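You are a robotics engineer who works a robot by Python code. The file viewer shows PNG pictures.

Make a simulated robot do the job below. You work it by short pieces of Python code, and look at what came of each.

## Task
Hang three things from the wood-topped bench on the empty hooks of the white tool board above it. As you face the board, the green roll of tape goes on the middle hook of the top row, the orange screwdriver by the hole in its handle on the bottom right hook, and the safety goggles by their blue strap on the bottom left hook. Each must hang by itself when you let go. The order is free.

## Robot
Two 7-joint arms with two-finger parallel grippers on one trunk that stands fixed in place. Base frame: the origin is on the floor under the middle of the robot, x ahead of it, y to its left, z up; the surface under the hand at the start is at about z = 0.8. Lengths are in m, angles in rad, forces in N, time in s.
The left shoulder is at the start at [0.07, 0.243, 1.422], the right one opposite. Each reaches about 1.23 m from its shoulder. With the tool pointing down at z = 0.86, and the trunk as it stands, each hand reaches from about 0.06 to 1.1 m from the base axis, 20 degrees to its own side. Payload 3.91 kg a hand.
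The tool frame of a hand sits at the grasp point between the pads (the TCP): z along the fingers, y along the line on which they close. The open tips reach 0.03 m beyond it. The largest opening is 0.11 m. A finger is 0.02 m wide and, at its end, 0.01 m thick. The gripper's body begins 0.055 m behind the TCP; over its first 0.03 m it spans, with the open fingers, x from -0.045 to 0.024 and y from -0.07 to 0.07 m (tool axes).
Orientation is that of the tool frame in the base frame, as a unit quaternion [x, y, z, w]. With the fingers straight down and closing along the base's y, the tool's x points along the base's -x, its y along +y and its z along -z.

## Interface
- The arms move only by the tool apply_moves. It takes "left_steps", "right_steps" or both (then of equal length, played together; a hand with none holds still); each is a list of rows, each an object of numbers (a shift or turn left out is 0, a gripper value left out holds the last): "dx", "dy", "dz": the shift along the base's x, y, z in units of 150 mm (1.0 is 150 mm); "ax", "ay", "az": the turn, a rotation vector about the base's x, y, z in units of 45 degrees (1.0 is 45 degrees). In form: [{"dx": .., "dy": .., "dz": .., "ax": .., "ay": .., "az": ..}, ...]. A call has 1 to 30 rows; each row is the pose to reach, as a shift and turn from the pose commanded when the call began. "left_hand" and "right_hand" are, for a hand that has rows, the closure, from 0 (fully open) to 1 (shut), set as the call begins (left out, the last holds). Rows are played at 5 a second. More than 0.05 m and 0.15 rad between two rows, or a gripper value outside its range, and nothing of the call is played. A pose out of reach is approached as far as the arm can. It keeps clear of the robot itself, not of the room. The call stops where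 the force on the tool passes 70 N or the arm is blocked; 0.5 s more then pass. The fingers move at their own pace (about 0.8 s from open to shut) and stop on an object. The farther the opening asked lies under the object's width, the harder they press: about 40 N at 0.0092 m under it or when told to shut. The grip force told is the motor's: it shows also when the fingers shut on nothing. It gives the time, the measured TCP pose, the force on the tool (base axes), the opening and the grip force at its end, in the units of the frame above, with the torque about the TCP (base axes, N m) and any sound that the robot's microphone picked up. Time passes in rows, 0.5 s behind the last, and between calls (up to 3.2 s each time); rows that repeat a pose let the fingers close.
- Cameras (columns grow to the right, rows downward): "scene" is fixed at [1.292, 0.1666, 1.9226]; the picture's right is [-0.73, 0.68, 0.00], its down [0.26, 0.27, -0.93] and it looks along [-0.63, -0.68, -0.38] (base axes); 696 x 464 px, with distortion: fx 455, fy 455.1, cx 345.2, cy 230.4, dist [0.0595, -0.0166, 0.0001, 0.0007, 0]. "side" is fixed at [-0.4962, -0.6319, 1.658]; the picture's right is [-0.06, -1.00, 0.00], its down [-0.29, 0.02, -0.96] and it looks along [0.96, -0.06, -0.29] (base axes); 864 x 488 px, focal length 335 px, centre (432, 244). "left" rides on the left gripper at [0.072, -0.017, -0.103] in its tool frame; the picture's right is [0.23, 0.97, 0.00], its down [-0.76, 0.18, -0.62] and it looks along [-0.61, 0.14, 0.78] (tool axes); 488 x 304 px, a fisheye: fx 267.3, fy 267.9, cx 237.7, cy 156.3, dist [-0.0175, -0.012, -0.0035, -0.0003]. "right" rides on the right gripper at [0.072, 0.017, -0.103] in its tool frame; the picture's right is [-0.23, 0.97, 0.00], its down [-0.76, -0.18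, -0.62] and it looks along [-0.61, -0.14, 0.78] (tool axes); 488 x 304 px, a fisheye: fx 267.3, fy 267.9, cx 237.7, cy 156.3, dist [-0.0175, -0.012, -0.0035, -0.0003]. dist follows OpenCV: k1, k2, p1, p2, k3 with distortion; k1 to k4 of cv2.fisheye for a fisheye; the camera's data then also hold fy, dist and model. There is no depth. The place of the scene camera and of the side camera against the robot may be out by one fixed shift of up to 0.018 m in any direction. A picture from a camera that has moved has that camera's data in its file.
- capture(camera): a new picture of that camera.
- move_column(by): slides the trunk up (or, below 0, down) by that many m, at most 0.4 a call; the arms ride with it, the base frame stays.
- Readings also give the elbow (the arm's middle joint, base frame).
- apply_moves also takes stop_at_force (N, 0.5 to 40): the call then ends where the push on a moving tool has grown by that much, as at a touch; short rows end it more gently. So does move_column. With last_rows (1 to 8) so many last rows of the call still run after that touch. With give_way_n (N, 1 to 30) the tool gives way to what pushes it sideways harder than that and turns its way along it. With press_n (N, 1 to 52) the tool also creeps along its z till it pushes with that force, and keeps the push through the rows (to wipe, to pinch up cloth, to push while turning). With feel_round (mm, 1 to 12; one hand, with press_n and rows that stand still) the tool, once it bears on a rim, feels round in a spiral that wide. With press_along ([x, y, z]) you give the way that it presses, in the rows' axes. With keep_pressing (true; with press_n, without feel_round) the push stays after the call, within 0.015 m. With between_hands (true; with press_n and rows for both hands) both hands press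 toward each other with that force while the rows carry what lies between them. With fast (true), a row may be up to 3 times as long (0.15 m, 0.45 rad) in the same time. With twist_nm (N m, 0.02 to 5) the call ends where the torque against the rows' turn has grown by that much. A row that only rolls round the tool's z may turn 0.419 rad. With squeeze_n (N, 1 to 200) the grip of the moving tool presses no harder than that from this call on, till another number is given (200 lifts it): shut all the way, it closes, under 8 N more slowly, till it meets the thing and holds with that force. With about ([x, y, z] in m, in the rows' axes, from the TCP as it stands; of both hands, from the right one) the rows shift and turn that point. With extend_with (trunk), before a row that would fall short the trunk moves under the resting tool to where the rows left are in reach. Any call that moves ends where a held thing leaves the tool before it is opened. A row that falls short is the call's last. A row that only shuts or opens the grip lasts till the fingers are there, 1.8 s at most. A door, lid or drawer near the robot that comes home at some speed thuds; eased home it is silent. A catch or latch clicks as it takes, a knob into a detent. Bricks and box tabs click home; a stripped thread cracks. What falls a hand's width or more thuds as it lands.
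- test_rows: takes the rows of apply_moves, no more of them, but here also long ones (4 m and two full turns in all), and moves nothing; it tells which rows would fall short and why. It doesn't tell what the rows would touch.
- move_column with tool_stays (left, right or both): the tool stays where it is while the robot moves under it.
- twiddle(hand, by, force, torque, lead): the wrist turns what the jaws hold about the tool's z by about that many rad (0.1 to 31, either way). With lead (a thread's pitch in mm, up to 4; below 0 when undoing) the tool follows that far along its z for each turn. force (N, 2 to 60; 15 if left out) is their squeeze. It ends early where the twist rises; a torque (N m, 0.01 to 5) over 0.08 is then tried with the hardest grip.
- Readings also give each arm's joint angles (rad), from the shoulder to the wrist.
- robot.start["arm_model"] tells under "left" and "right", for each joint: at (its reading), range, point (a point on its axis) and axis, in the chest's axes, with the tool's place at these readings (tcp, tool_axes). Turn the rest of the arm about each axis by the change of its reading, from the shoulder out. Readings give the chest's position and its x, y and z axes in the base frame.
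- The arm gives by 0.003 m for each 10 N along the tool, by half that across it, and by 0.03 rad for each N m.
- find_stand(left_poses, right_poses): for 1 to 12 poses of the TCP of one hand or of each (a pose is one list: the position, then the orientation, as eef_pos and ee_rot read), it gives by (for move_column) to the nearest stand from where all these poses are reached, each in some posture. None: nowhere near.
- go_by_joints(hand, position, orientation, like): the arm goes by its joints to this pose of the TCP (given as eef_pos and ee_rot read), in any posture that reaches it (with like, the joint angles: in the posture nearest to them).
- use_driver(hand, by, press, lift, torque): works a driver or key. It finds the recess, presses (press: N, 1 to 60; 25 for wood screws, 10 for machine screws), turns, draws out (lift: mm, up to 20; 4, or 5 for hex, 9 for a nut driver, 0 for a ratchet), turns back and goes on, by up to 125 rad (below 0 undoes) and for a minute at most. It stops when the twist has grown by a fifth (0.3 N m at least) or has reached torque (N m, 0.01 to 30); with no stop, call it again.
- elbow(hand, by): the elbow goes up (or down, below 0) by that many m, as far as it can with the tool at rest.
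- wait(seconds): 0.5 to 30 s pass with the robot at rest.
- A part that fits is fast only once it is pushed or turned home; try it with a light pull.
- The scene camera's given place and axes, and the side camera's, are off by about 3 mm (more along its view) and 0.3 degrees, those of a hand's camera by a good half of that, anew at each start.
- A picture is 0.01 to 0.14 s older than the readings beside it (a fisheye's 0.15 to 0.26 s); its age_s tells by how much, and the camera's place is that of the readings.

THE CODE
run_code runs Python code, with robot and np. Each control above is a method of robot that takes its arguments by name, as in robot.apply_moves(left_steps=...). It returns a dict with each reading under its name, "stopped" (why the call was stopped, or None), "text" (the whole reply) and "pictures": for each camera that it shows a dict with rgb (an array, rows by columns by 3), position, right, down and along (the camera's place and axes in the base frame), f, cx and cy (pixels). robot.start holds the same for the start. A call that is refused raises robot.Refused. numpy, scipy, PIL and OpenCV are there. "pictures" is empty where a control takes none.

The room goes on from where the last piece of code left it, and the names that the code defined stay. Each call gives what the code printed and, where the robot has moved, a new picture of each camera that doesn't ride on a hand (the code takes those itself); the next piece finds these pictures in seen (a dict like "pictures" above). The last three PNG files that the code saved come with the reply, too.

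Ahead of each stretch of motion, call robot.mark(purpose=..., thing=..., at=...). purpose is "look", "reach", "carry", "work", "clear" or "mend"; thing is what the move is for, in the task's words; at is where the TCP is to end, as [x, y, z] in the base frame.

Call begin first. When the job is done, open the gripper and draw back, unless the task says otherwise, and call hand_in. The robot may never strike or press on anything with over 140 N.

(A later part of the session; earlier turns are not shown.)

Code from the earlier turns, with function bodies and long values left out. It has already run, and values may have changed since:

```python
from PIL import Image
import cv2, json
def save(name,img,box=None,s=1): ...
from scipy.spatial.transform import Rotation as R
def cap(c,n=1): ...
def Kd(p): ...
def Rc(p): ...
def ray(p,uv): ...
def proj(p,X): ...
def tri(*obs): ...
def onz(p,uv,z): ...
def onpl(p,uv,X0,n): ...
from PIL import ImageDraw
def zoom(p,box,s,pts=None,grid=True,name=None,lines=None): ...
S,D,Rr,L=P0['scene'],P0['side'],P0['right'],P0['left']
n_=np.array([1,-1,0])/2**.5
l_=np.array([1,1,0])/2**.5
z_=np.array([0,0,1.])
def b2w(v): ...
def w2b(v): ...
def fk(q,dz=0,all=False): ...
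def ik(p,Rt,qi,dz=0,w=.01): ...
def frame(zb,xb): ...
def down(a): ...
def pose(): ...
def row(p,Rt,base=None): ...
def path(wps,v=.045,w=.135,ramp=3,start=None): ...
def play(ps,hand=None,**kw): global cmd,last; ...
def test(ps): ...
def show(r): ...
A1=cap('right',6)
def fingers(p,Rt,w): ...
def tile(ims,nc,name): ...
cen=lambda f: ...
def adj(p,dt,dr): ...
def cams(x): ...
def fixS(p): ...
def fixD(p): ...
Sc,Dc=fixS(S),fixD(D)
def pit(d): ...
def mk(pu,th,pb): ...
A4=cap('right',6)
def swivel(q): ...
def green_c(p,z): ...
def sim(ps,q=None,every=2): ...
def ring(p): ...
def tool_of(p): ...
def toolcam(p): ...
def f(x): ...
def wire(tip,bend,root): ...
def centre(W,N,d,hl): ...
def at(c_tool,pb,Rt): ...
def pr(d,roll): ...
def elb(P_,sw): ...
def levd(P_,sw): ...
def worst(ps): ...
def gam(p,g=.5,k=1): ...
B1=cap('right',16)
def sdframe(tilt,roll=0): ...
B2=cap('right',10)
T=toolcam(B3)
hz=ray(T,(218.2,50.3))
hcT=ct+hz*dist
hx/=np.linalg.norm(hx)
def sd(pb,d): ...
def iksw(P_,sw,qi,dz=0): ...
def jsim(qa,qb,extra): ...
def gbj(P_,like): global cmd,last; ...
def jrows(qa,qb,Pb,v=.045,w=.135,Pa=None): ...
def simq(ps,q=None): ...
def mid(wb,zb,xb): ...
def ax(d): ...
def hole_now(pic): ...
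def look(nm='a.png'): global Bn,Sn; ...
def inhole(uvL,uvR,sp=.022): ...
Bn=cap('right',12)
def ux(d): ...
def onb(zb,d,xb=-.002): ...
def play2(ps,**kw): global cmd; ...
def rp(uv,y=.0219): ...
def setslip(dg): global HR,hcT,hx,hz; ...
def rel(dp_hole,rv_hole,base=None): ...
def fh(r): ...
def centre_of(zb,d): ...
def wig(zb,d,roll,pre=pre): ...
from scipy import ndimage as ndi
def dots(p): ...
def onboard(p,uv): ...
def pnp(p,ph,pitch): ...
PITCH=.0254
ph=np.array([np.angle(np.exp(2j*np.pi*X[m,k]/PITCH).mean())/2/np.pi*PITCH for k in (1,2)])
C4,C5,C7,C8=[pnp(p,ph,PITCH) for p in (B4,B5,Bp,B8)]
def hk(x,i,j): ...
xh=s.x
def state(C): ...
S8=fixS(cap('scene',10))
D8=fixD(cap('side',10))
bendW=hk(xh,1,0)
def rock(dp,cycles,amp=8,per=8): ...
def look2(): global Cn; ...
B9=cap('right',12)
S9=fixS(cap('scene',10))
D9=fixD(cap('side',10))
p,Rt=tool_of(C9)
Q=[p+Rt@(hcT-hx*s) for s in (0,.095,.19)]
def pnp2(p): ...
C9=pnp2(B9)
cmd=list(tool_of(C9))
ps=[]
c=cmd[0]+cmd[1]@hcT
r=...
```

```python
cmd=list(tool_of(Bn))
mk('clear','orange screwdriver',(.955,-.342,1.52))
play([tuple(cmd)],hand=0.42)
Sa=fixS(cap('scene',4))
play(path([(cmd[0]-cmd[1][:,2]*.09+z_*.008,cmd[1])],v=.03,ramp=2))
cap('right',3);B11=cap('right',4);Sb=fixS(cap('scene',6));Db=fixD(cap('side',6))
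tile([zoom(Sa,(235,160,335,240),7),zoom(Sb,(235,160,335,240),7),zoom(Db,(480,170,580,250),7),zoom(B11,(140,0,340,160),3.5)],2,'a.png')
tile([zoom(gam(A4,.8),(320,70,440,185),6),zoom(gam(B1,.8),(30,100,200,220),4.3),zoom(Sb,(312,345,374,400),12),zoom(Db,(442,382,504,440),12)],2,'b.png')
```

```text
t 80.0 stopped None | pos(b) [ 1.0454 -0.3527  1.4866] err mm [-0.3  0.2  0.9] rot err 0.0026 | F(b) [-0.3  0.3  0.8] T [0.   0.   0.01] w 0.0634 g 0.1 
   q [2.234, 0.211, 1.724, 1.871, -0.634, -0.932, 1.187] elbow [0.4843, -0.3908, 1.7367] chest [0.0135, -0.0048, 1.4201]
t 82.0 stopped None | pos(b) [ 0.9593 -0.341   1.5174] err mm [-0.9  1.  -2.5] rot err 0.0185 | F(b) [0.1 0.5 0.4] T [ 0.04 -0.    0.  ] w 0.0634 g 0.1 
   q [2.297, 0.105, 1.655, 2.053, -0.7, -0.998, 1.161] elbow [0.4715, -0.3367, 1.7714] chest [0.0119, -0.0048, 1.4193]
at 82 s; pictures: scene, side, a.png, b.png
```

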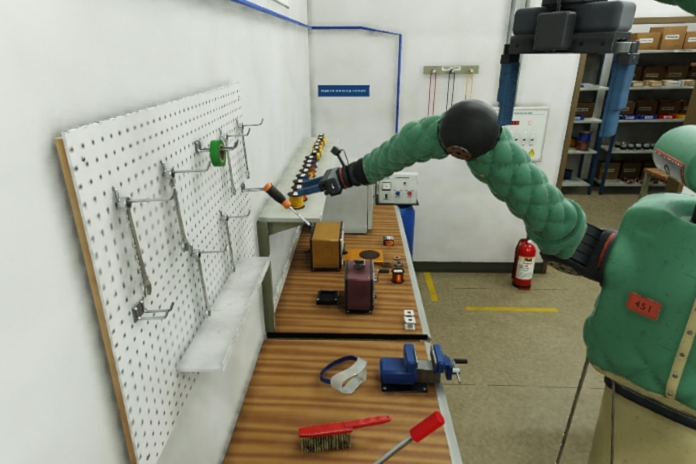

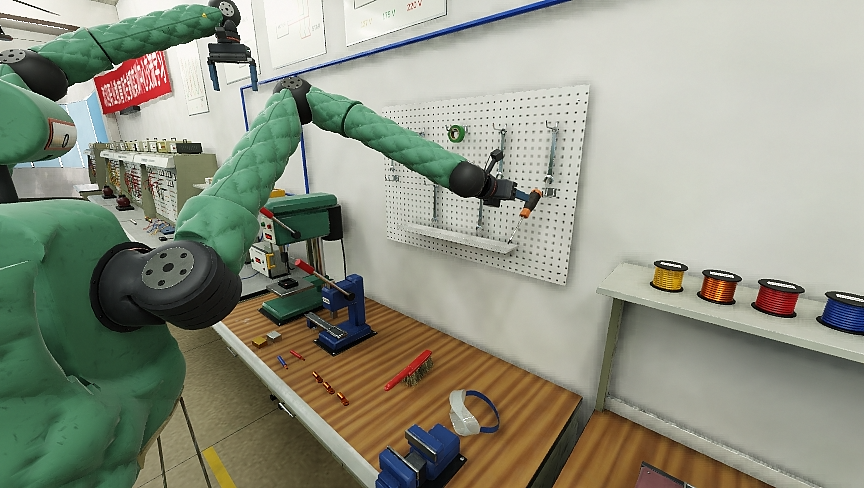

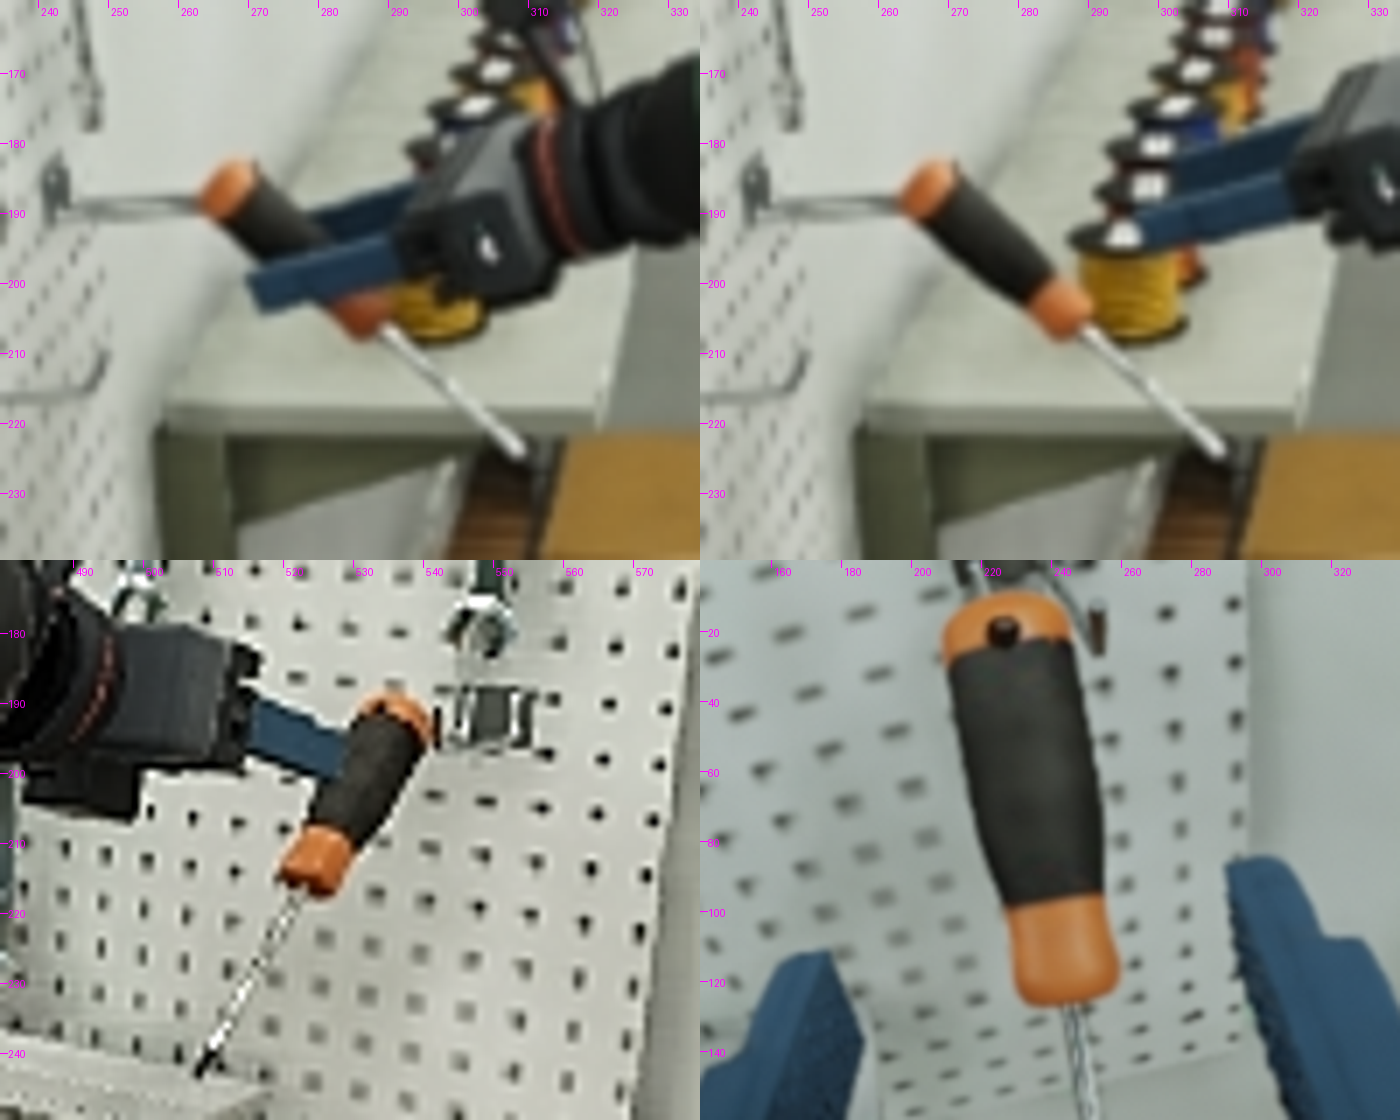

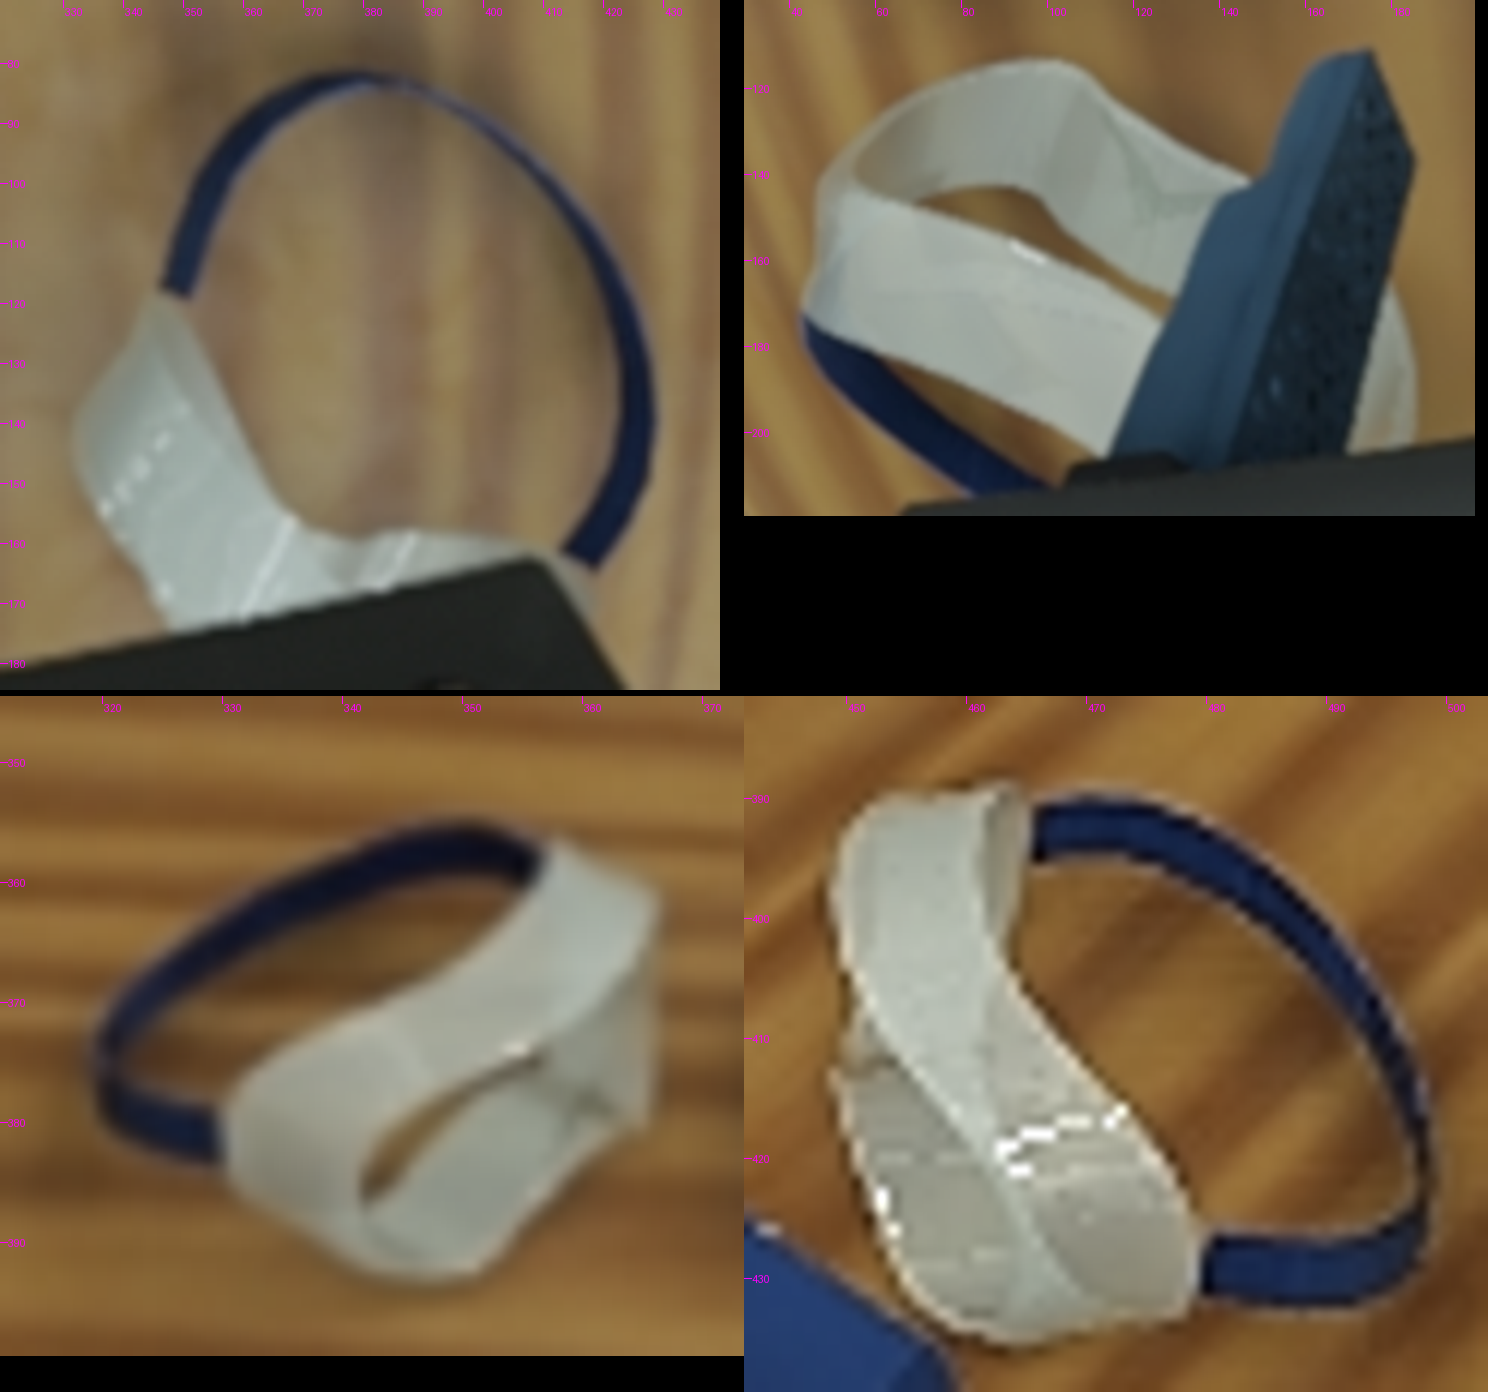

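```python
ga,e=tri((Sb,(329.8,380.8)),(Db,(465.5,392.8)),(A4,(348.8,118.3)));print('a',w2b(ga),e)
gb,e=tri((Sb,(356,358.5)),(Db,(479.6,428.8)),(A4,(416.3,162.7)));print('b',w2b(gb),e)
def ortho(p,z,box=(.74,1.0,-.46,-.2),s=2400):
    Ns=np.arange(box[1],box[0],-1/s);Ls=np.arange(box[3],box[2],-1/s)
    NN,LL=np.meshgrid(Ns,Ls,indexing='ij');uv=proj(p,b2w(np.c_[NN.ravel(),LL.ravel(),np.full(NN.size,z)])).astype(np.float32)
    im=Image.fromarray(cv2.remap(p['rgb'],uv[:,0].reshape(NN.shape),uv[:,1].reshape(NN.shape),cv2.INTER_CUBIC));d=ImageDraw.Draw(im)
    for N in np.arange(box[0],box[1],.02):
        d.text((0,(box[1]-N)*s-5),'%.2f'%N,fill=(255,255,0))
        for L_ in np.arange(box[2],box[3],.02):
            x,y=(box[3]-L_)*s,(box[1]-N)*s;d.ellipse([x-1,y-1,x+1,y+1],fill=(255,0,255));d.text((x-12,0),'%.2f'%L_,fill=(255,255,0))
    return im
tile([ortho(A4,.837),ortho(Sb,.837),ortho(Db,.837),ortho(A4,.87),ortho(Sb,.87),ortho(Db,.87)],3,'a.png')
tile([ortho(B1,.87),ortho(B2,.87),ortho(B1,.862,box=(.6,.86,-.46,-.2))],3,'b.png')
```

```text
a [ 0.8998 -0.2534  0.8353] [0.0015 0.0011 0.0013]
b [ 0.8063 -0.3751  0.8354] [0.0036 0.0032 0.0008]
at 82 s; pictures: a.png, b.png
```

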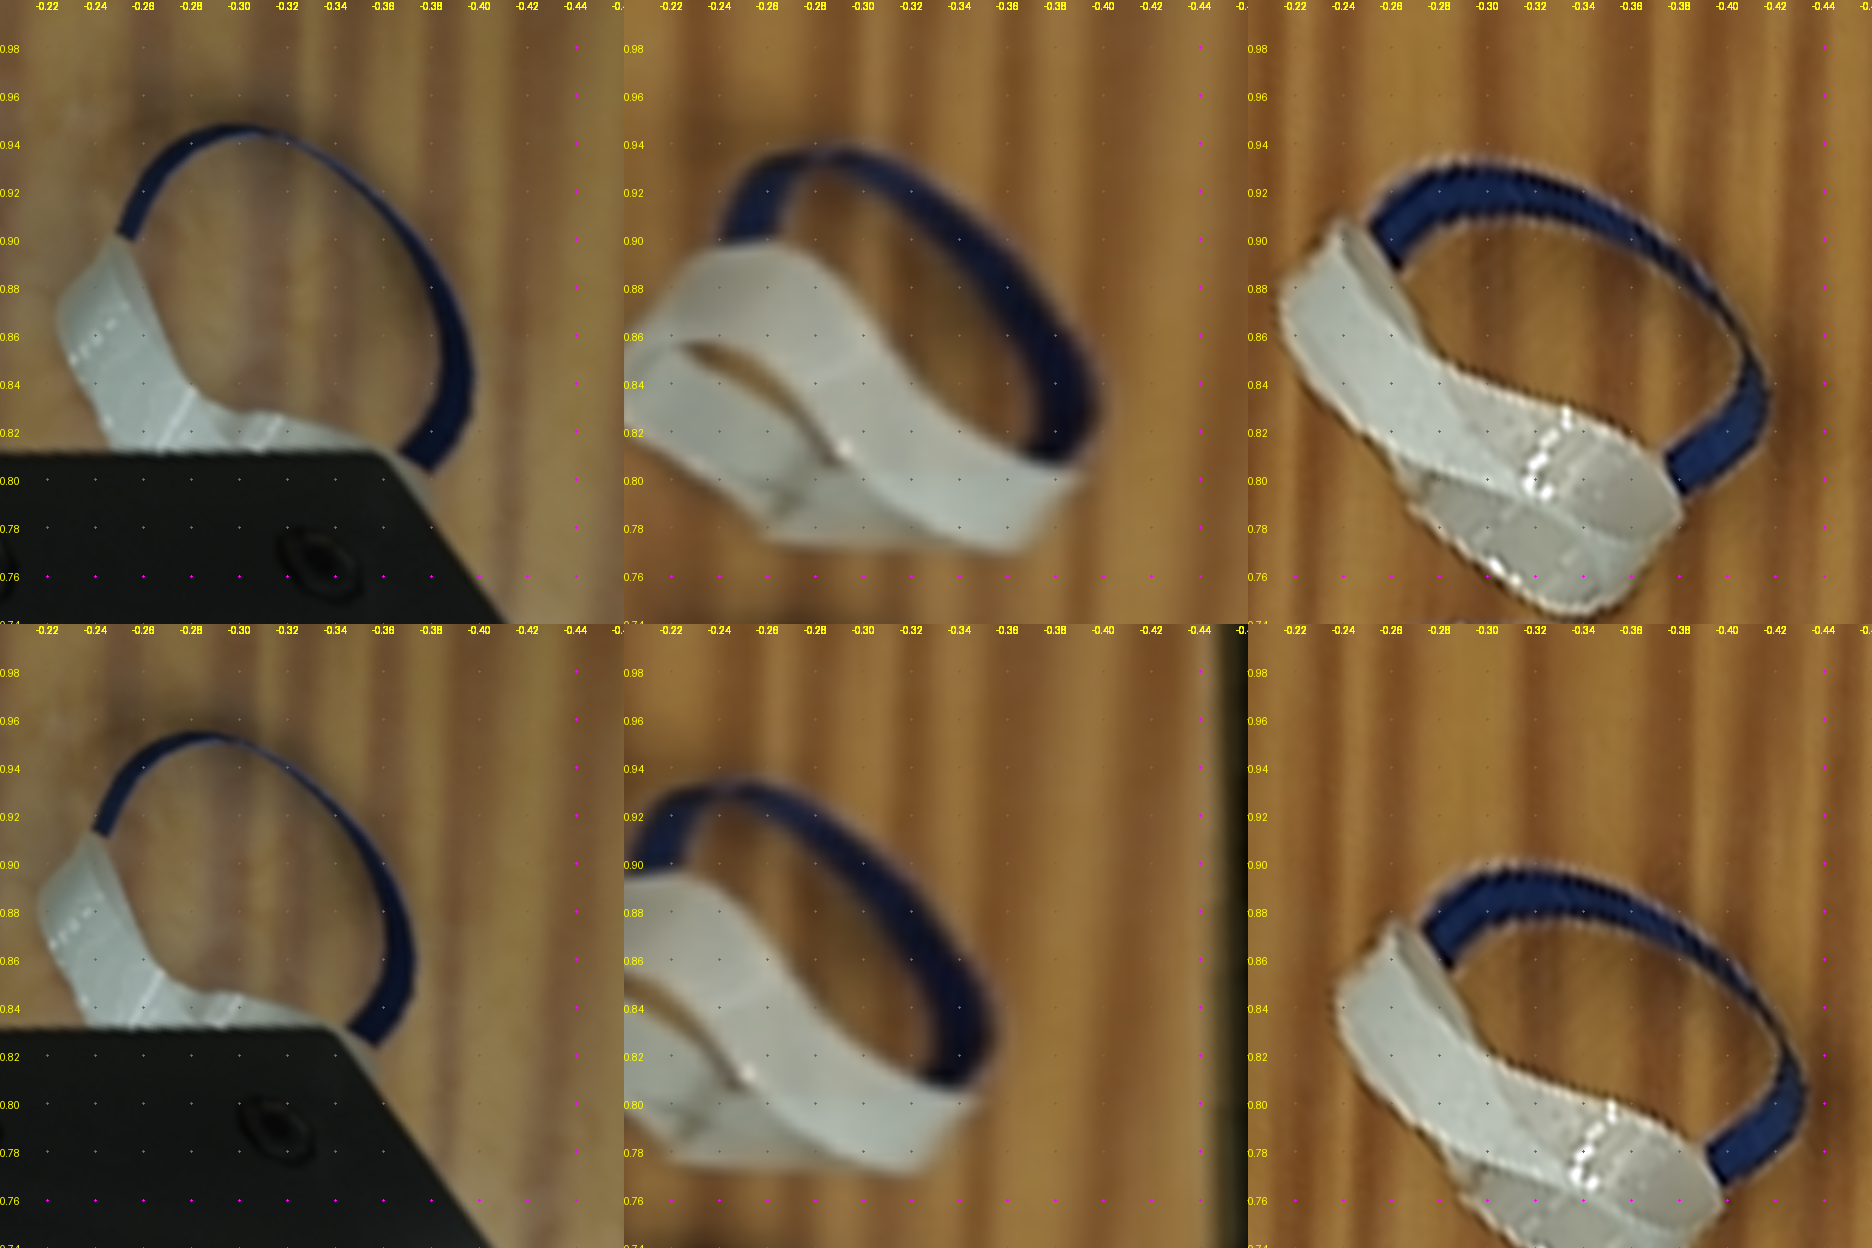

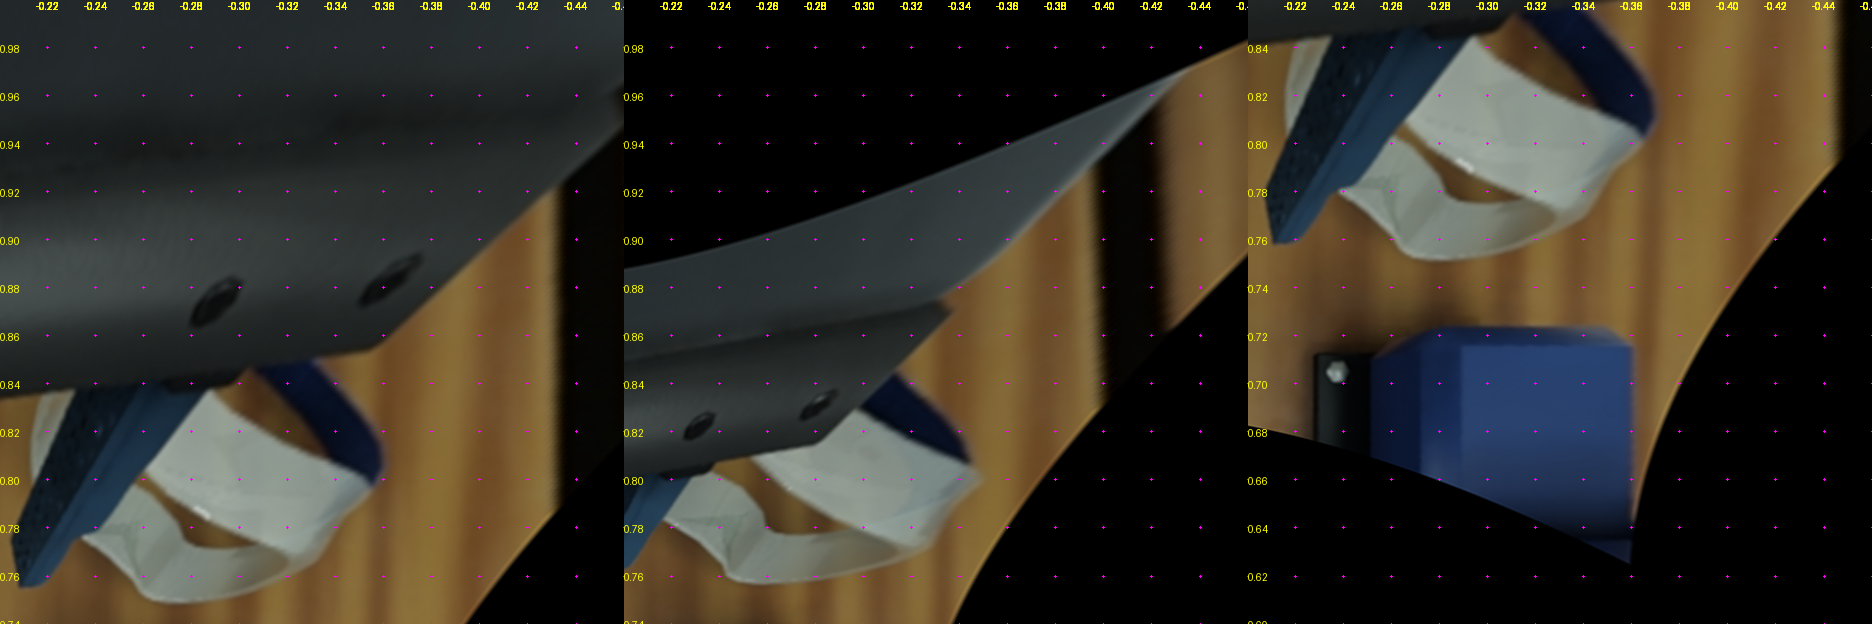

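```python
gm=(ga+gb)/2;gy=(ga-gb);gy[2]=0;hw=np.linalg.norm(gy)/2;gy/=2*hw;gx=np.cross(gy,z_);print(w2b(gm),w2b(gx),hw,np.degrees(np.arctan2(w2b(gx)[1],w2b(gx)[0])))
def bluem(p):
    im=p['rgb'].astype(float);return ndi.gaussian_filter(((im[...,2]>im[...,0]*1.25)&(im[...,2]>im[...,1]*1.25)).astype(float),.5)
def whitem(p):
    im=p['rgb'].astype(float);return ndi.gaussian_filter(((im[...,2]>im[...,0]*.72)&(im[...,0]>70)&(im[...,2]<im[...,0]*1.3)).astype(float),.5)
xs=np.arange(-.08,.1,.001);ys=np.arange(-.1,.1001,.002);zs=np.arange(.79,.89,.001)
XX,YY,ZZ=np.meshgrid(xs,ys,zs,indexing='ij');PP=gm*[1,1,0]+XX.reshape(-1,1)*gx+YY.reshape(-1,1)*gy+ZZ.reshape(-1,1)*z_
def carve(views,mf,occl=False):
    V=np.ones(len(PP))
    for p in views:
        uv=proj(p,PP);m=mf(p)
        if occl and p.get('model')=='fisheye':
            im=p['rgb'].astype(float);m=np.maximum(m,(im[...,2]>im[...,0]*.8)&~(bluem(p)>.5)|((im[...,2]>im[...,0]*1.2)&(im[...,2]<im[...,1]*1.5)))
        V=np.minimum(V,ndi.map_coordinates(m,[uv[:,1],uv[:,0]],order=1,mode='nearest'))
    return V.reshape(XX.shape)
Vb=carve([Sb,Db,A4,A1],bluem);Vw=carve([Sb,Db,A4,B1,B2],whitem,True)
def rgb(a,b): return Image.fromarray((np.dstack([a,a,np.maximum(a,b)])*255).astype(np.uint8))
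top=rgb(Vw.max(2)[::-1,::-1],Vb.max(2)[::-1,::-1]).resize((808,720))
side=rgb(Vw.max(1).T[::-1],Vb.max(1).T[::-1]).resize((720,400));midc=rgb(Vw[:,50].T[::-1],Vb[:,50].T[::-1]).resize((720,400))
W=Image.new('RGB',(1540,810));W.paste(top,(0,0));W.paste(side,(815,0));W.paste(midc,(815,405));d=ImageDraw.Draw(W)
for x in np.arange(-.08,.1,.02):
    d.text((815+(x+.08)*4000,395),'|%.2f'%x,fill=(255,255,0));d.text((0,(.1-x)*4000-5),'-%.2f'%x,fill=(255,255,0))
for z in np.arange(.8,.89,.02):
    for o in(0,405): d.text((815,o+(.89-z)*4000-5),'-%.2f'%z,fill=(255,255,0))
W.save('a.png')
```

```text
[ 0.853  -0.3143  0.8354] [ 0.793  -0.6092  0.    ] 0.07673807048995956 -37.53370302564286
at 82 s; pictures: a.png
```

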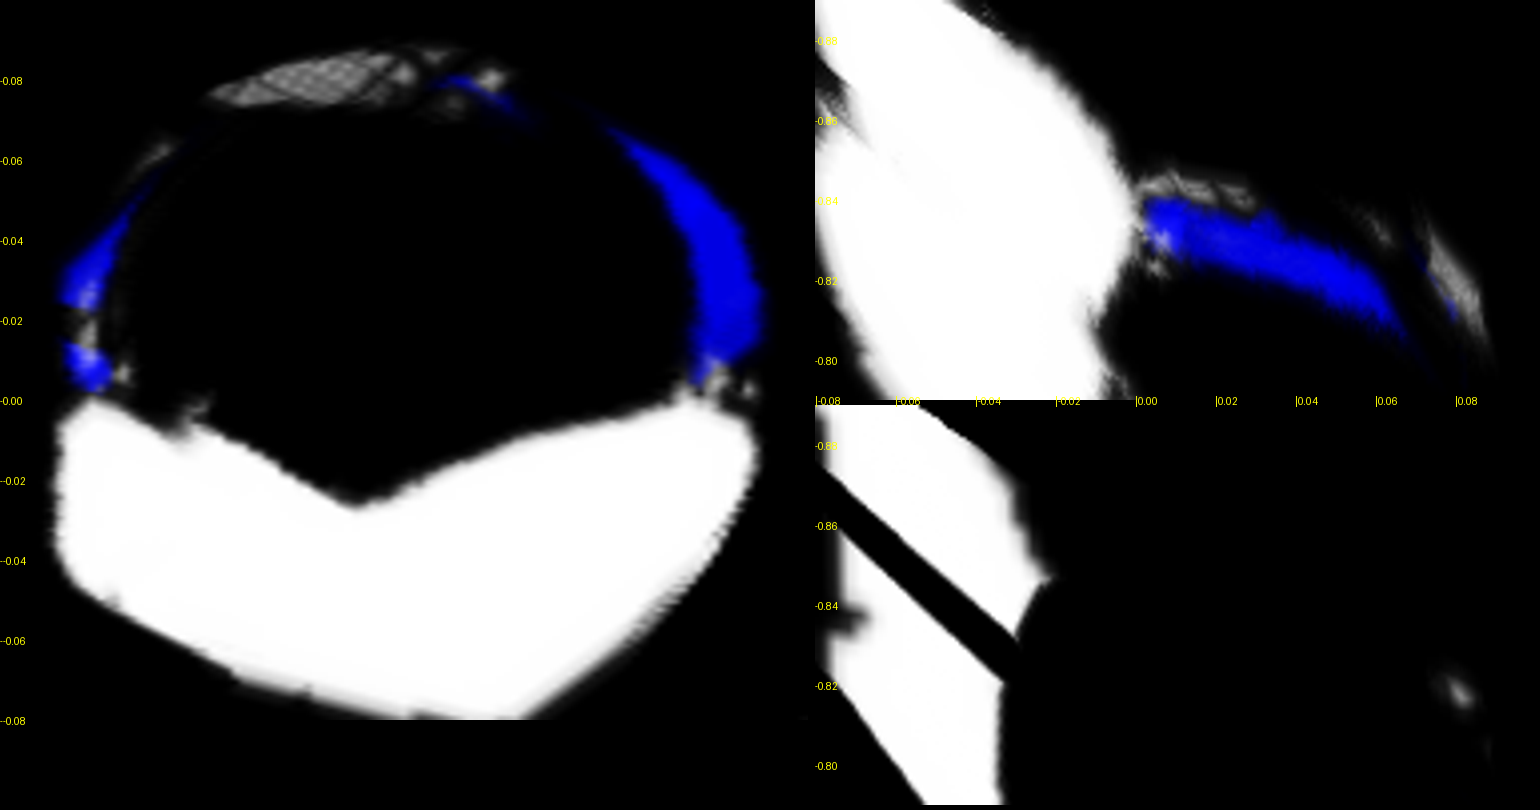

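```python
print('wrench end',w2b(tri((Sc,(146.5,294.5)),(Dc,(392,171)))[0]))
print('drill lever',w2b(tri((L,(249,133)),(Dc,(262,209)))[0]),'drill top corner',w2b(onpl(Dc,(336,196),b2w((1.12,0,0)),n_)))
gc=gm-gx*.049;print(w2b(gc))
Rgg=down(52.5)
Pg0=(np.r_[gc[:2],.93],Rgg)
ps=path([(b2w((.84,-.30,1.44)),pr(38,-12)),(b2w((.80,-.28,1.2)),pr(68,-33)),Pg0])
print(w2b(pr(90,-52.5)[:,0]),len(ps));worst(ps);q=sim(ps,every=3)
ps2=path([(np.r_[gc[:2],.835],Rgg)],start=Pg0);q=sim(ps2,q,every=10)
Ph=(b2w((1.04,.371,1.415)),pr(0,-90))
ps3=path([(np.r_[gc[:2],.90],Rgg),(b2w((.90,-.10,1.30)),pr(45,-68)),Ph],start=ps2[-1]);q=sim(ps3,q)
q=sim(path([(b2w((1.125,.371,1.378)),pr(-5,-90))],start=Ph),q)
test(ps)
```

```text
wrench end [1.1567 0.37   1.5388]
drill lever [0.7114 0.7446 1.3808] drill top corner [1.12   0.7862 1.3882]
[ 0.8142 -0.2844  0.8354]
[0.6088 0.7934 0.    ] 18
[(0.235, 70), (0.228, 70), (0.219, 70), (0.21, 70), (0.2, 70), (0.186, 70), (0.17, 70), (0.156, 70), (0.145, 70), (0.134, 75), (0.129, 75), (0.129, 80), (0.129, 80), (0.133, 80), (0.138, 85), (0.147, 85), (0.155, 85), (0.159, 85)]
0 [ 2.31  0.1   1.65  2.07 -0.73 -1.02  1.16] 0.0 sw 130 elb [0.58 0.1  1.77] lever 0.532
3 [ 2.32  0.04  1.62  2.24 -1.02 -1.1   1.09] 0.0 sw 130 elb [0.56 0.13 1.78] lever 0.533
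6 [ 2.21  0.07  1.69  2.29 -1.2  -1.12  0.97] 0.0 sw 126 elb [0.6  0.14 1.73] lever 0.493
9 [ 2.03  0.14  1.84  2.25 -1.24 -1.08  0.86] 0.0 sw 121 elb [0.65 0.15 1.64] lever 0.423
12 [ 1.85  0.21  2.    2.14 -1.27 -1.04  0.78] 0.0 sw 118 elb [0.69 0.14 1.54] lever 0.352
15 [ 1.66  0.27  2.14  1.96 -1.33 -1.    0.77] 0.0 sw 115 elb [0.72 0.13 1.44] lever 0.287
17 [ 1.59  0.28  2.18  1.88 -1.37 -0.99  0.79] 0.0 sw 114 elb [0.72 0.12 1.4 ] lever 0.27
0 [ 1.57  0.29  2.2   1.86 -1.36 -0.98  0.79] 0.0 sw 114 elb [0.72 0.12 1.39] lever 0.268
4 [ 1.46  0.32  2.3   1.75 -1.28 -0.93  0.8 ] 0.0 sw 114 elb [0.72 0.1  1.33] lever 0.257
0 [ 1.48  0.31  2.28  1.77 -1.29 -0.94  0.8 ] 0.0 sw 114 elb [0.72 0.1  1.34] lever 0.258
2 [ 1.58  0.28  2.2   1.88 -1.3  -0.97  0.74] 0.0 sw 114 elb [0.72 0.12 1.4 ] lever 0.266
4 [ 1.68  0.21  2.1   2.02 -1.2  -1.    0.6 ] 0.0 sw 114 elb [0.7  0.15 1.46] lever 0.277
6 [ 1.78  0.12  2.01  2.11 -1.14 -1.02  0.52] 0.0 sw 115 elb [0.67 0.19 1.51] lever 0.297
8 [ 1.86  0.02  1.94  2.17 -1.1  -1.03  0.49] 0.0 sw 115 elb [0.63 0.22 1.56] lever 0.321
10 [ 1.93 -0.1   1.89  2.21 -1.04 -1.02  0.47] 0.0 sw 115 elb [0.58 0.26 1.59] lever 0.34
12 [ 1.95 -0.22  1.85  2.21 -0.93 -1.    0.44] 0.0 sw 114 elb [0.53 0.3  1.61] lever 0.341
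14 [ 1.91 -0.36  1.83  2.19 -0.77 -0.9   0.43] 0.0 sw 109 elb [0.47 0.35 1.58] lever 0.311
16 [ 2.11 -0.4   2.06  2.12 -0.52 -0.63  0.1 ] 0.0 sw 121 elb [0.42 0.33 1.66] lever 0.33
18 [ 2.21 -0.4   2.24  2.03 -0.09 -0.48 -0.39] 0.0 sw 129 elb [0.4  0.31 1.7 ] lever 0.308
20 [ 2.23 -0.4   2.36  1.91  0.38 -0.45 -0.89] 0.0 sw 133 elb [0.4  0.31 1.71] lever 0.276
22 [ 2.2  -0.4   2.42  1.76  0.74 -0.49 -1.3 ] 0.0 sw 135 elb [0.4  0.32 1.69] lever 0.255
24 [ 2.14 -0.4   2.44  1.61  0.96 -0.54 -1.55] 0.0 sw 135 elb [0.41 0.33 1.67] lever 0.248
25 [ 2.13 -0.4   2.44  1.58  1.   -0.55 -1.59] 0.0 sw 135 elb [0.41 0.34 1.66] lever 0.247
0 [ 2.11 -0.39  2.44  1.56  1.   -0.56 -1.59] 0.0 sw 135 elb [0.42 0.33 1.65] lever 0.247
2 [ 2.03 -0.32  2.41  1.44  1.02 -0.6  -1.61] 0.0 sw 135 elb [0.47 0.33 1.62] lever 0.242
4 [ 1.97 -0.28  2.39  1.36  1.03 -0.62 -1.63] 0.0 sw 135 elb [0.5  0.32 1.6 ] lever 0.238
every row is in reach
at 82 s; pictures: scene, side
```

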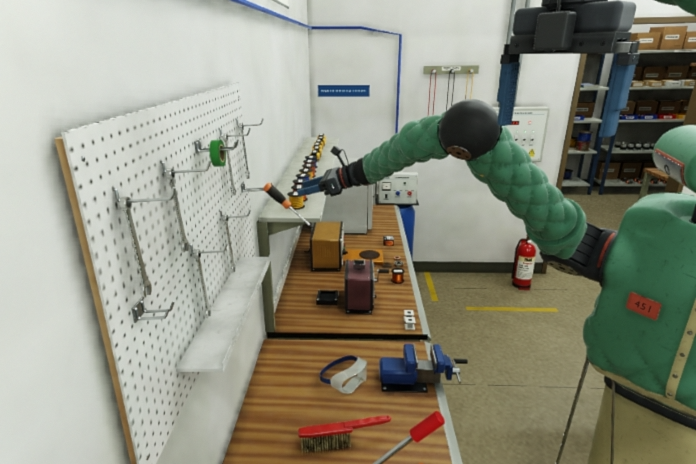

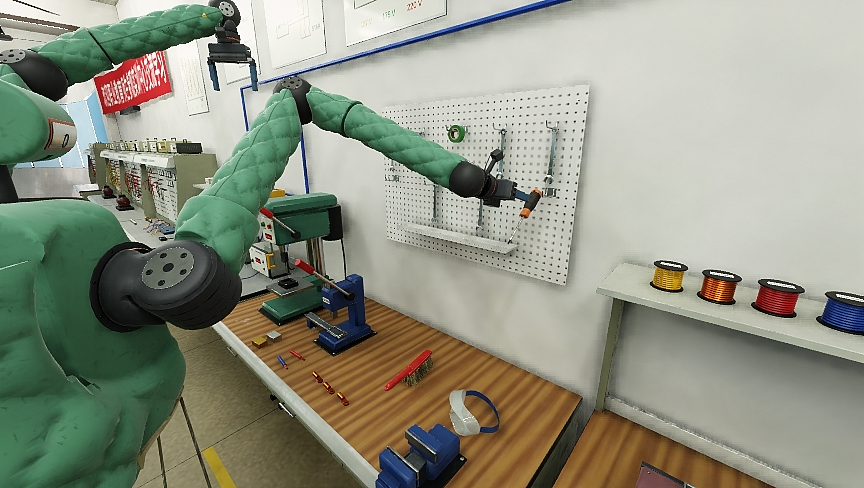

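```python
sdl=np.linspace(b2w((1.093,-.356,1.509)),b2w((.957,-.356,1.372)),20)
def handpts(P_,w=.075):
    pts_=[(x,s*(w/2+.012),z) for x in(-.01,.01) for s in(-1,1) for z in(.03,0,-.05)]+[(x,y,z) for x in(-.045,.024) for y in(-.07,0,.07) for z in(-.055,-.1)]+[(.1,.017,-.11),(.075,.017,-.09)]
    return P_[0]+np.array(pts_)@P_[1].T
print([round(float(np.linalg.norm(handpts(P_)[:,None]-sdl[None],axis=2).min()),3) for P_ in ps])
mk('reach','safety goggles',(.814,-.284,.836))
play(ps,hand=0.3,squeeze_n=200)
cap('right',3);G1=cap('right',6)
gpt=lambda x,y,z: gm*[1,1,0]+gx*x+gy*y+z_*z
zoom(G1,(0,0,488,304),3,name='a.png',pts=proj(G1,[gpt(-.03,0,.862),gpt(-.068,0,.862),gpt(.078,0,.815),ga,gb]))
```

```text
[0.089, 0.096, 0.104, 0.107, 0.102, 0.097, 0.108, 0.132, 0.139, 0.15, 0.159, 0.177, 0.203, 0.236, 0.273, 0.312, 0.339, 0.353]
t 86.8 stopped None | pos(b) [ 0.8171 -0.286   0.9271] err mm [ 2.9 -1.6 -2.9] rot err 0.0177 | F(b) [-0.1  0.6 -0.4] T [ 0.01 -0.01  0.03] w 0.0771 g 0.1 
   q [1.588, 0.281, 2.183, 1.876, -1.367, -0.972, 0.784] elbow [0.5802, -0.4211, 1.409] chest [0.0145, -0.0056, 1.4192]
at 87 s; pictures: scene, side, a.png
```

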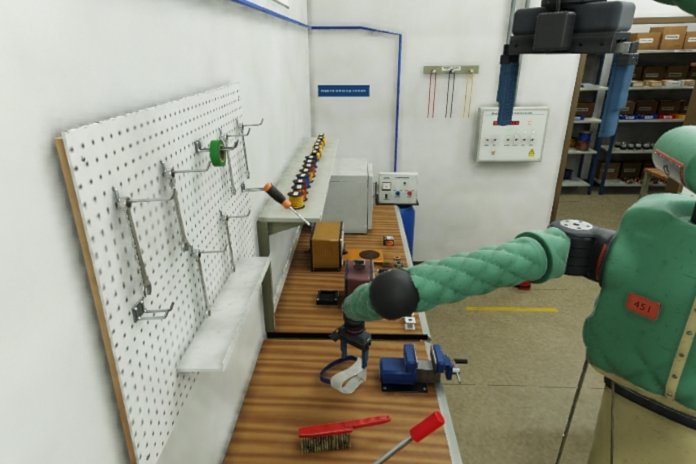

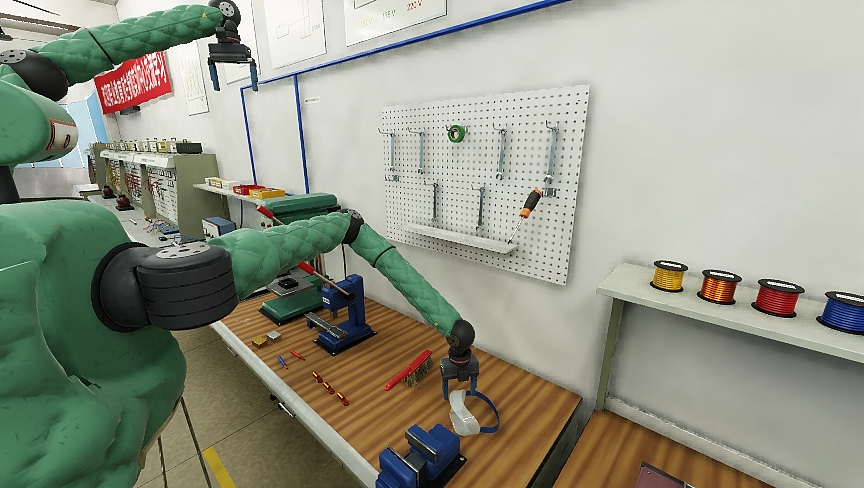

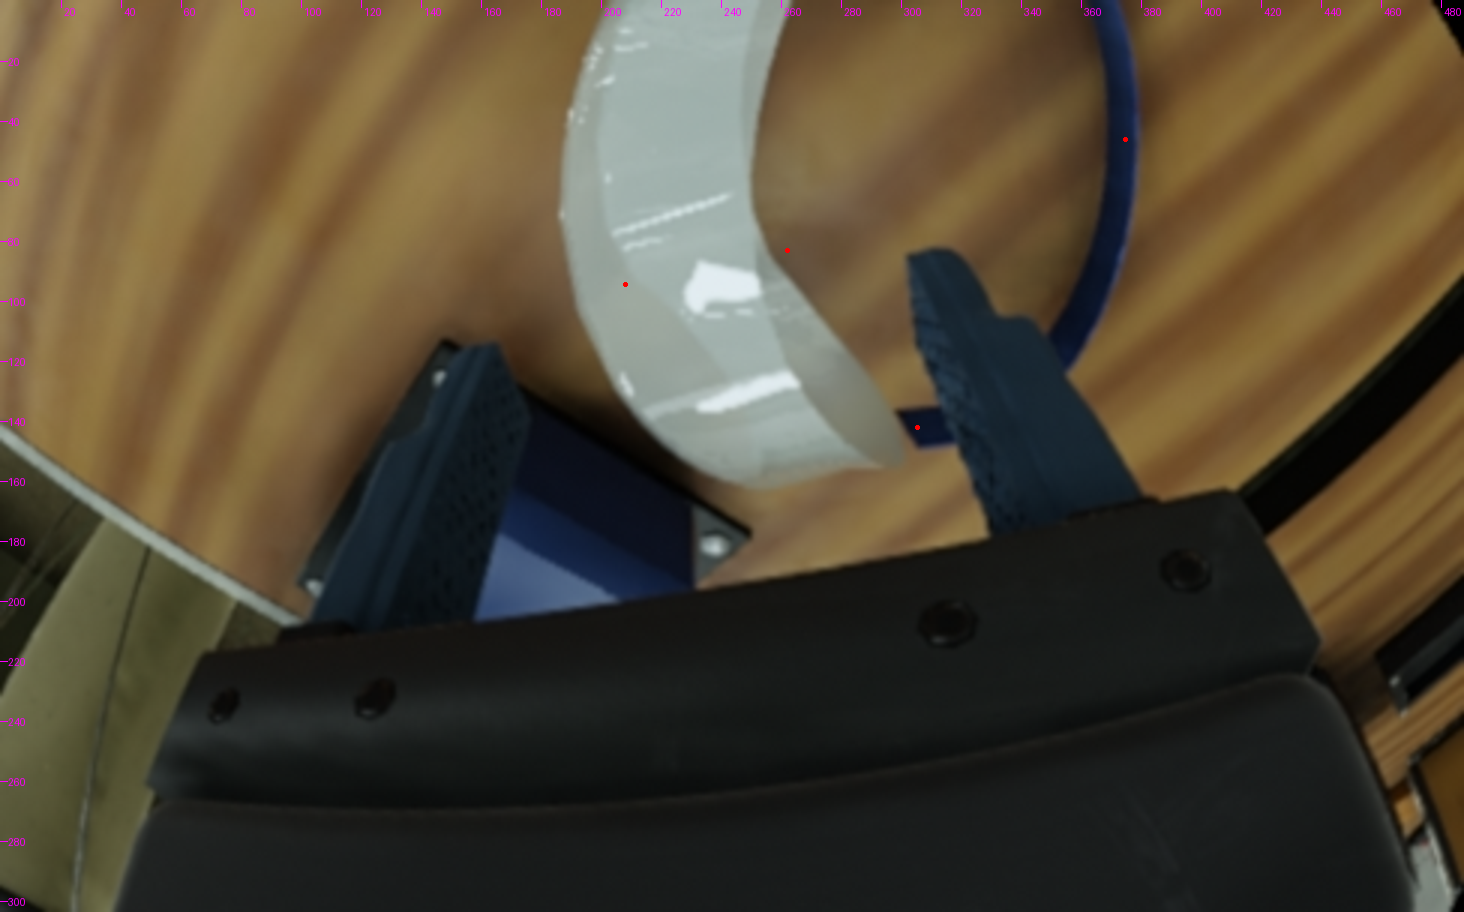

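```python
def g_(X): return np.array([(X-gm)@gx,(X-gm)@gy,X[2]])
for z in (.855,.865):
    print('front',[g_(onz(G1,u,z)).round(3) for u in [(199,0),(189,40),(186.5,72),(191,100),(203,125),(217,143)]])
    print('back top',[g_(onz(G1,u,z)).round(3) for u in [(252,0),(246.5,30),(250,70),(253,100),(263,125)]])
print('back low',[g_(onz(G1,u,.82)).round(3) for u in [(261,0),(253,30),(250,60),(256,85),(275,108)]])
print('strap',[g_(onz(G1,u,.815)).round(3) for u in [(369,0),(373.5,30),(373.5,55),(369,85),(355,118)]])
print(g_(tool_of(G1)[0]),g_(cmd[0]))
S1=fixS(cap('scene',6));D1=fixD(cap('side',6));F=fingers(*tool_of(G1),.0771)
Q=[gpt(-.035,0,.862),gpt(-.078,0,.862),gpt(-.035,0,.855),gpt(-.078,0,.855)]
tile([zoom(S1,(310,335,385,400),11,pts=proj(S1,Q),lines=[proj(S1,f) for f in F]),zoom(D1,(432,372,507,440),11,pts=proj(D1,Q),lines=[proj(D1,f) for f in F])],2,'a.png')
```

```text
front [array([-0.058,  0.064,  0.855]), array([-0.071,  0.04 ,  0.855]), array([-0.08 ,  0.018,  0.855]), array([-0.083, -0.005,  0.855]), array([-0.081, -0.028,  0.855]), array([-0.074, -0.047,  0.855])]
back top [array([-0.025,  0.057,  0.855]), array([-0.033,  0.037,  0.855]), array([-0.036,  0.009,  0.855]), array([-0.039, -0.015,  0.855]), array([-0.035, -0.038,  0.855])]
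front [array([-0.056,  0.065,  0.865]), array([-0.069,  0.041,  0.865]), array([-0.077,  0.021,  0.865]), array([-0.08 , -0.   ,  0.865]), array([-0.078, -0.022,  0.865]), array([-0.072, -0.04 ,  0.865])]
back top [array([-0.026,  0.058,  0.865]), array([-0.033,  0.039,  0.865]), array([-0.036,  0.012,  0.865]), array([-0.038, -0.01 ,  0.865]), array([-0.035, -0.032,  0.865])]
back low [array([-0.017,  0.052,  0.82 ]), array([-0.028,  0.029,  0.82 ]), array([-0.035,  0.004,  0.82 ]), array([-0.035, -0.019,  0.82 ]), array([-0.022, -0.045,  0.82 ])]
strap [array([0.075, 0.043, 0.815]), array([0.077, 0.015, 0.815]), array([ 0.077, -0.009,  0.815]), array([ 0.072, -0.039,  0.815]), array([ 0.057, -0.074,  0.815])]
[-0.048   0.0004  0.9266] [-0.049  0.     0.93 ]
at 87 s; pictures: a.png
```

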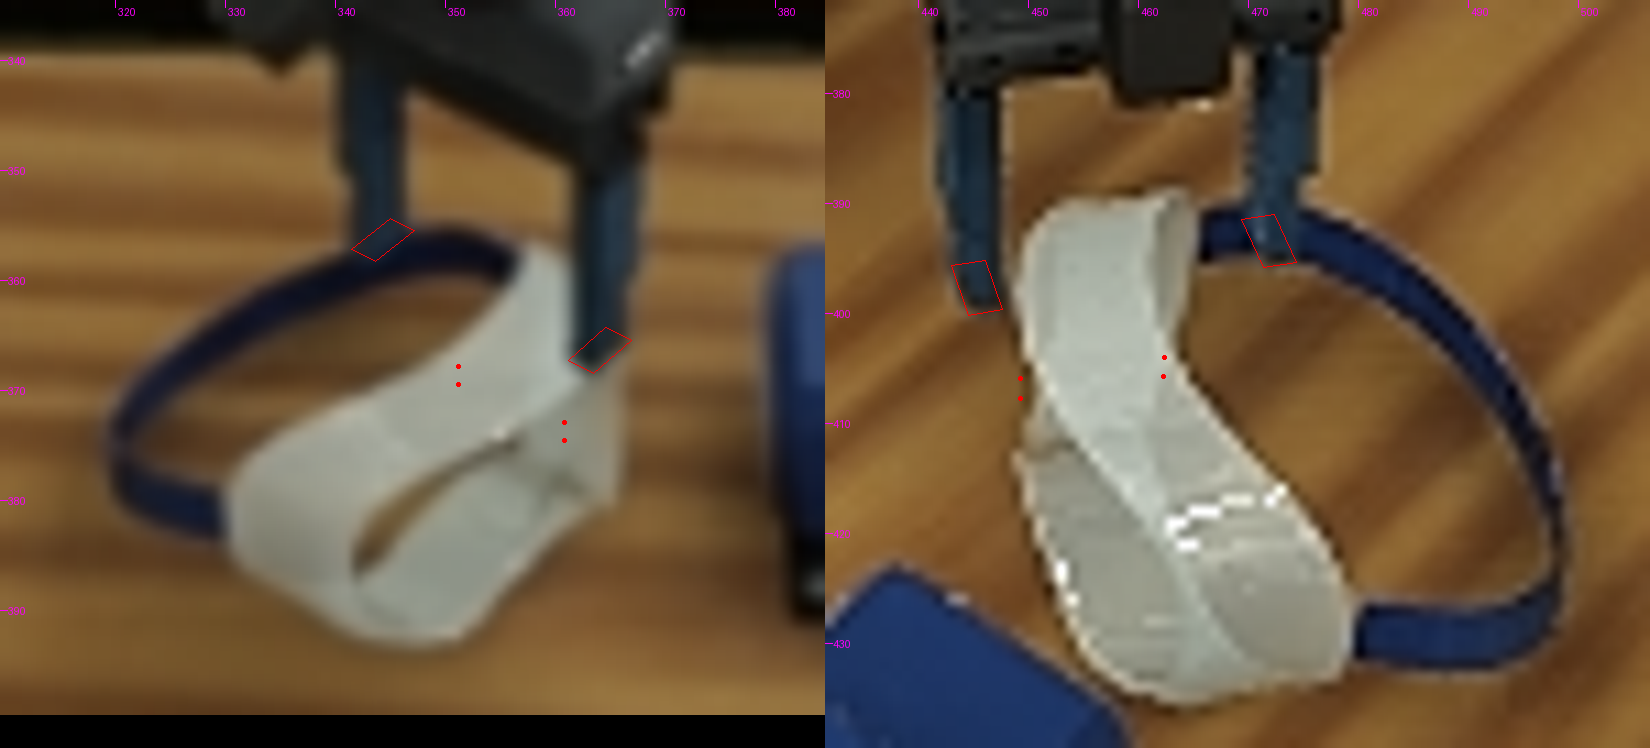

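```python
mk('reach','safety goggles',tuple(w2b(gpt(-.056,0,.837))))
play(path([(gpt(-.056,0,.895),Rgg),(gpt(-.056,0,.838),Rgg)],v=.024,ramp=2))
play([tuple(cmd)],hand=1-.034/.11)
cap('right',3);G2=cap('right',6)
zoom(G2,(0,0,488,304),2.5,name='a.png',pts=proj(G2,[gpt(.077,0,.815),gb]))
S1=fixS(cap('scene',6));D1=fixD(cap('side',6))
tile([zoom(S1,(310,335,385,400),9),zoom(D1,(432,372,507,440),9)],2,'b.png')
```

```text
t 88.2 stopped None | pos(b) [ 0.8098 -0.2834  0.8351] err mm [ 1.1 -3.2 -2.9] rot err 0.0177 | F(b) [ 0.6 -0.6 -0.3] T [-0.   -0.01  0.02] w 0.0771 g 0.1 
   q [1.464, 0.309, 2.299, 1.77, -1.271, -0.913, 0.777] elbow [0.5703, -0.4334, 1.3458] chest [0.0132, -0.006, 1.42]
t 89.4 stopped None | pos(b) [ 0.8102 -0.2831  0.8355] err mm [ 1.6 -3.  -2.5] rot err 0.0185 | F(b) [ 1.1 -0.6 -0.2] T [ 0.03 -0.03 -0.01] w 0.0439 g 39.4 
   q [1.464, 0.309, 2.299, 1.768, -1.276, -0.913, 0.78] elbow [0.573, -0.4354, 1.3426] chest [0.0132, -0.0058, 1.42]
at 89 s; pictures: scene, side, a.png, b.png
```

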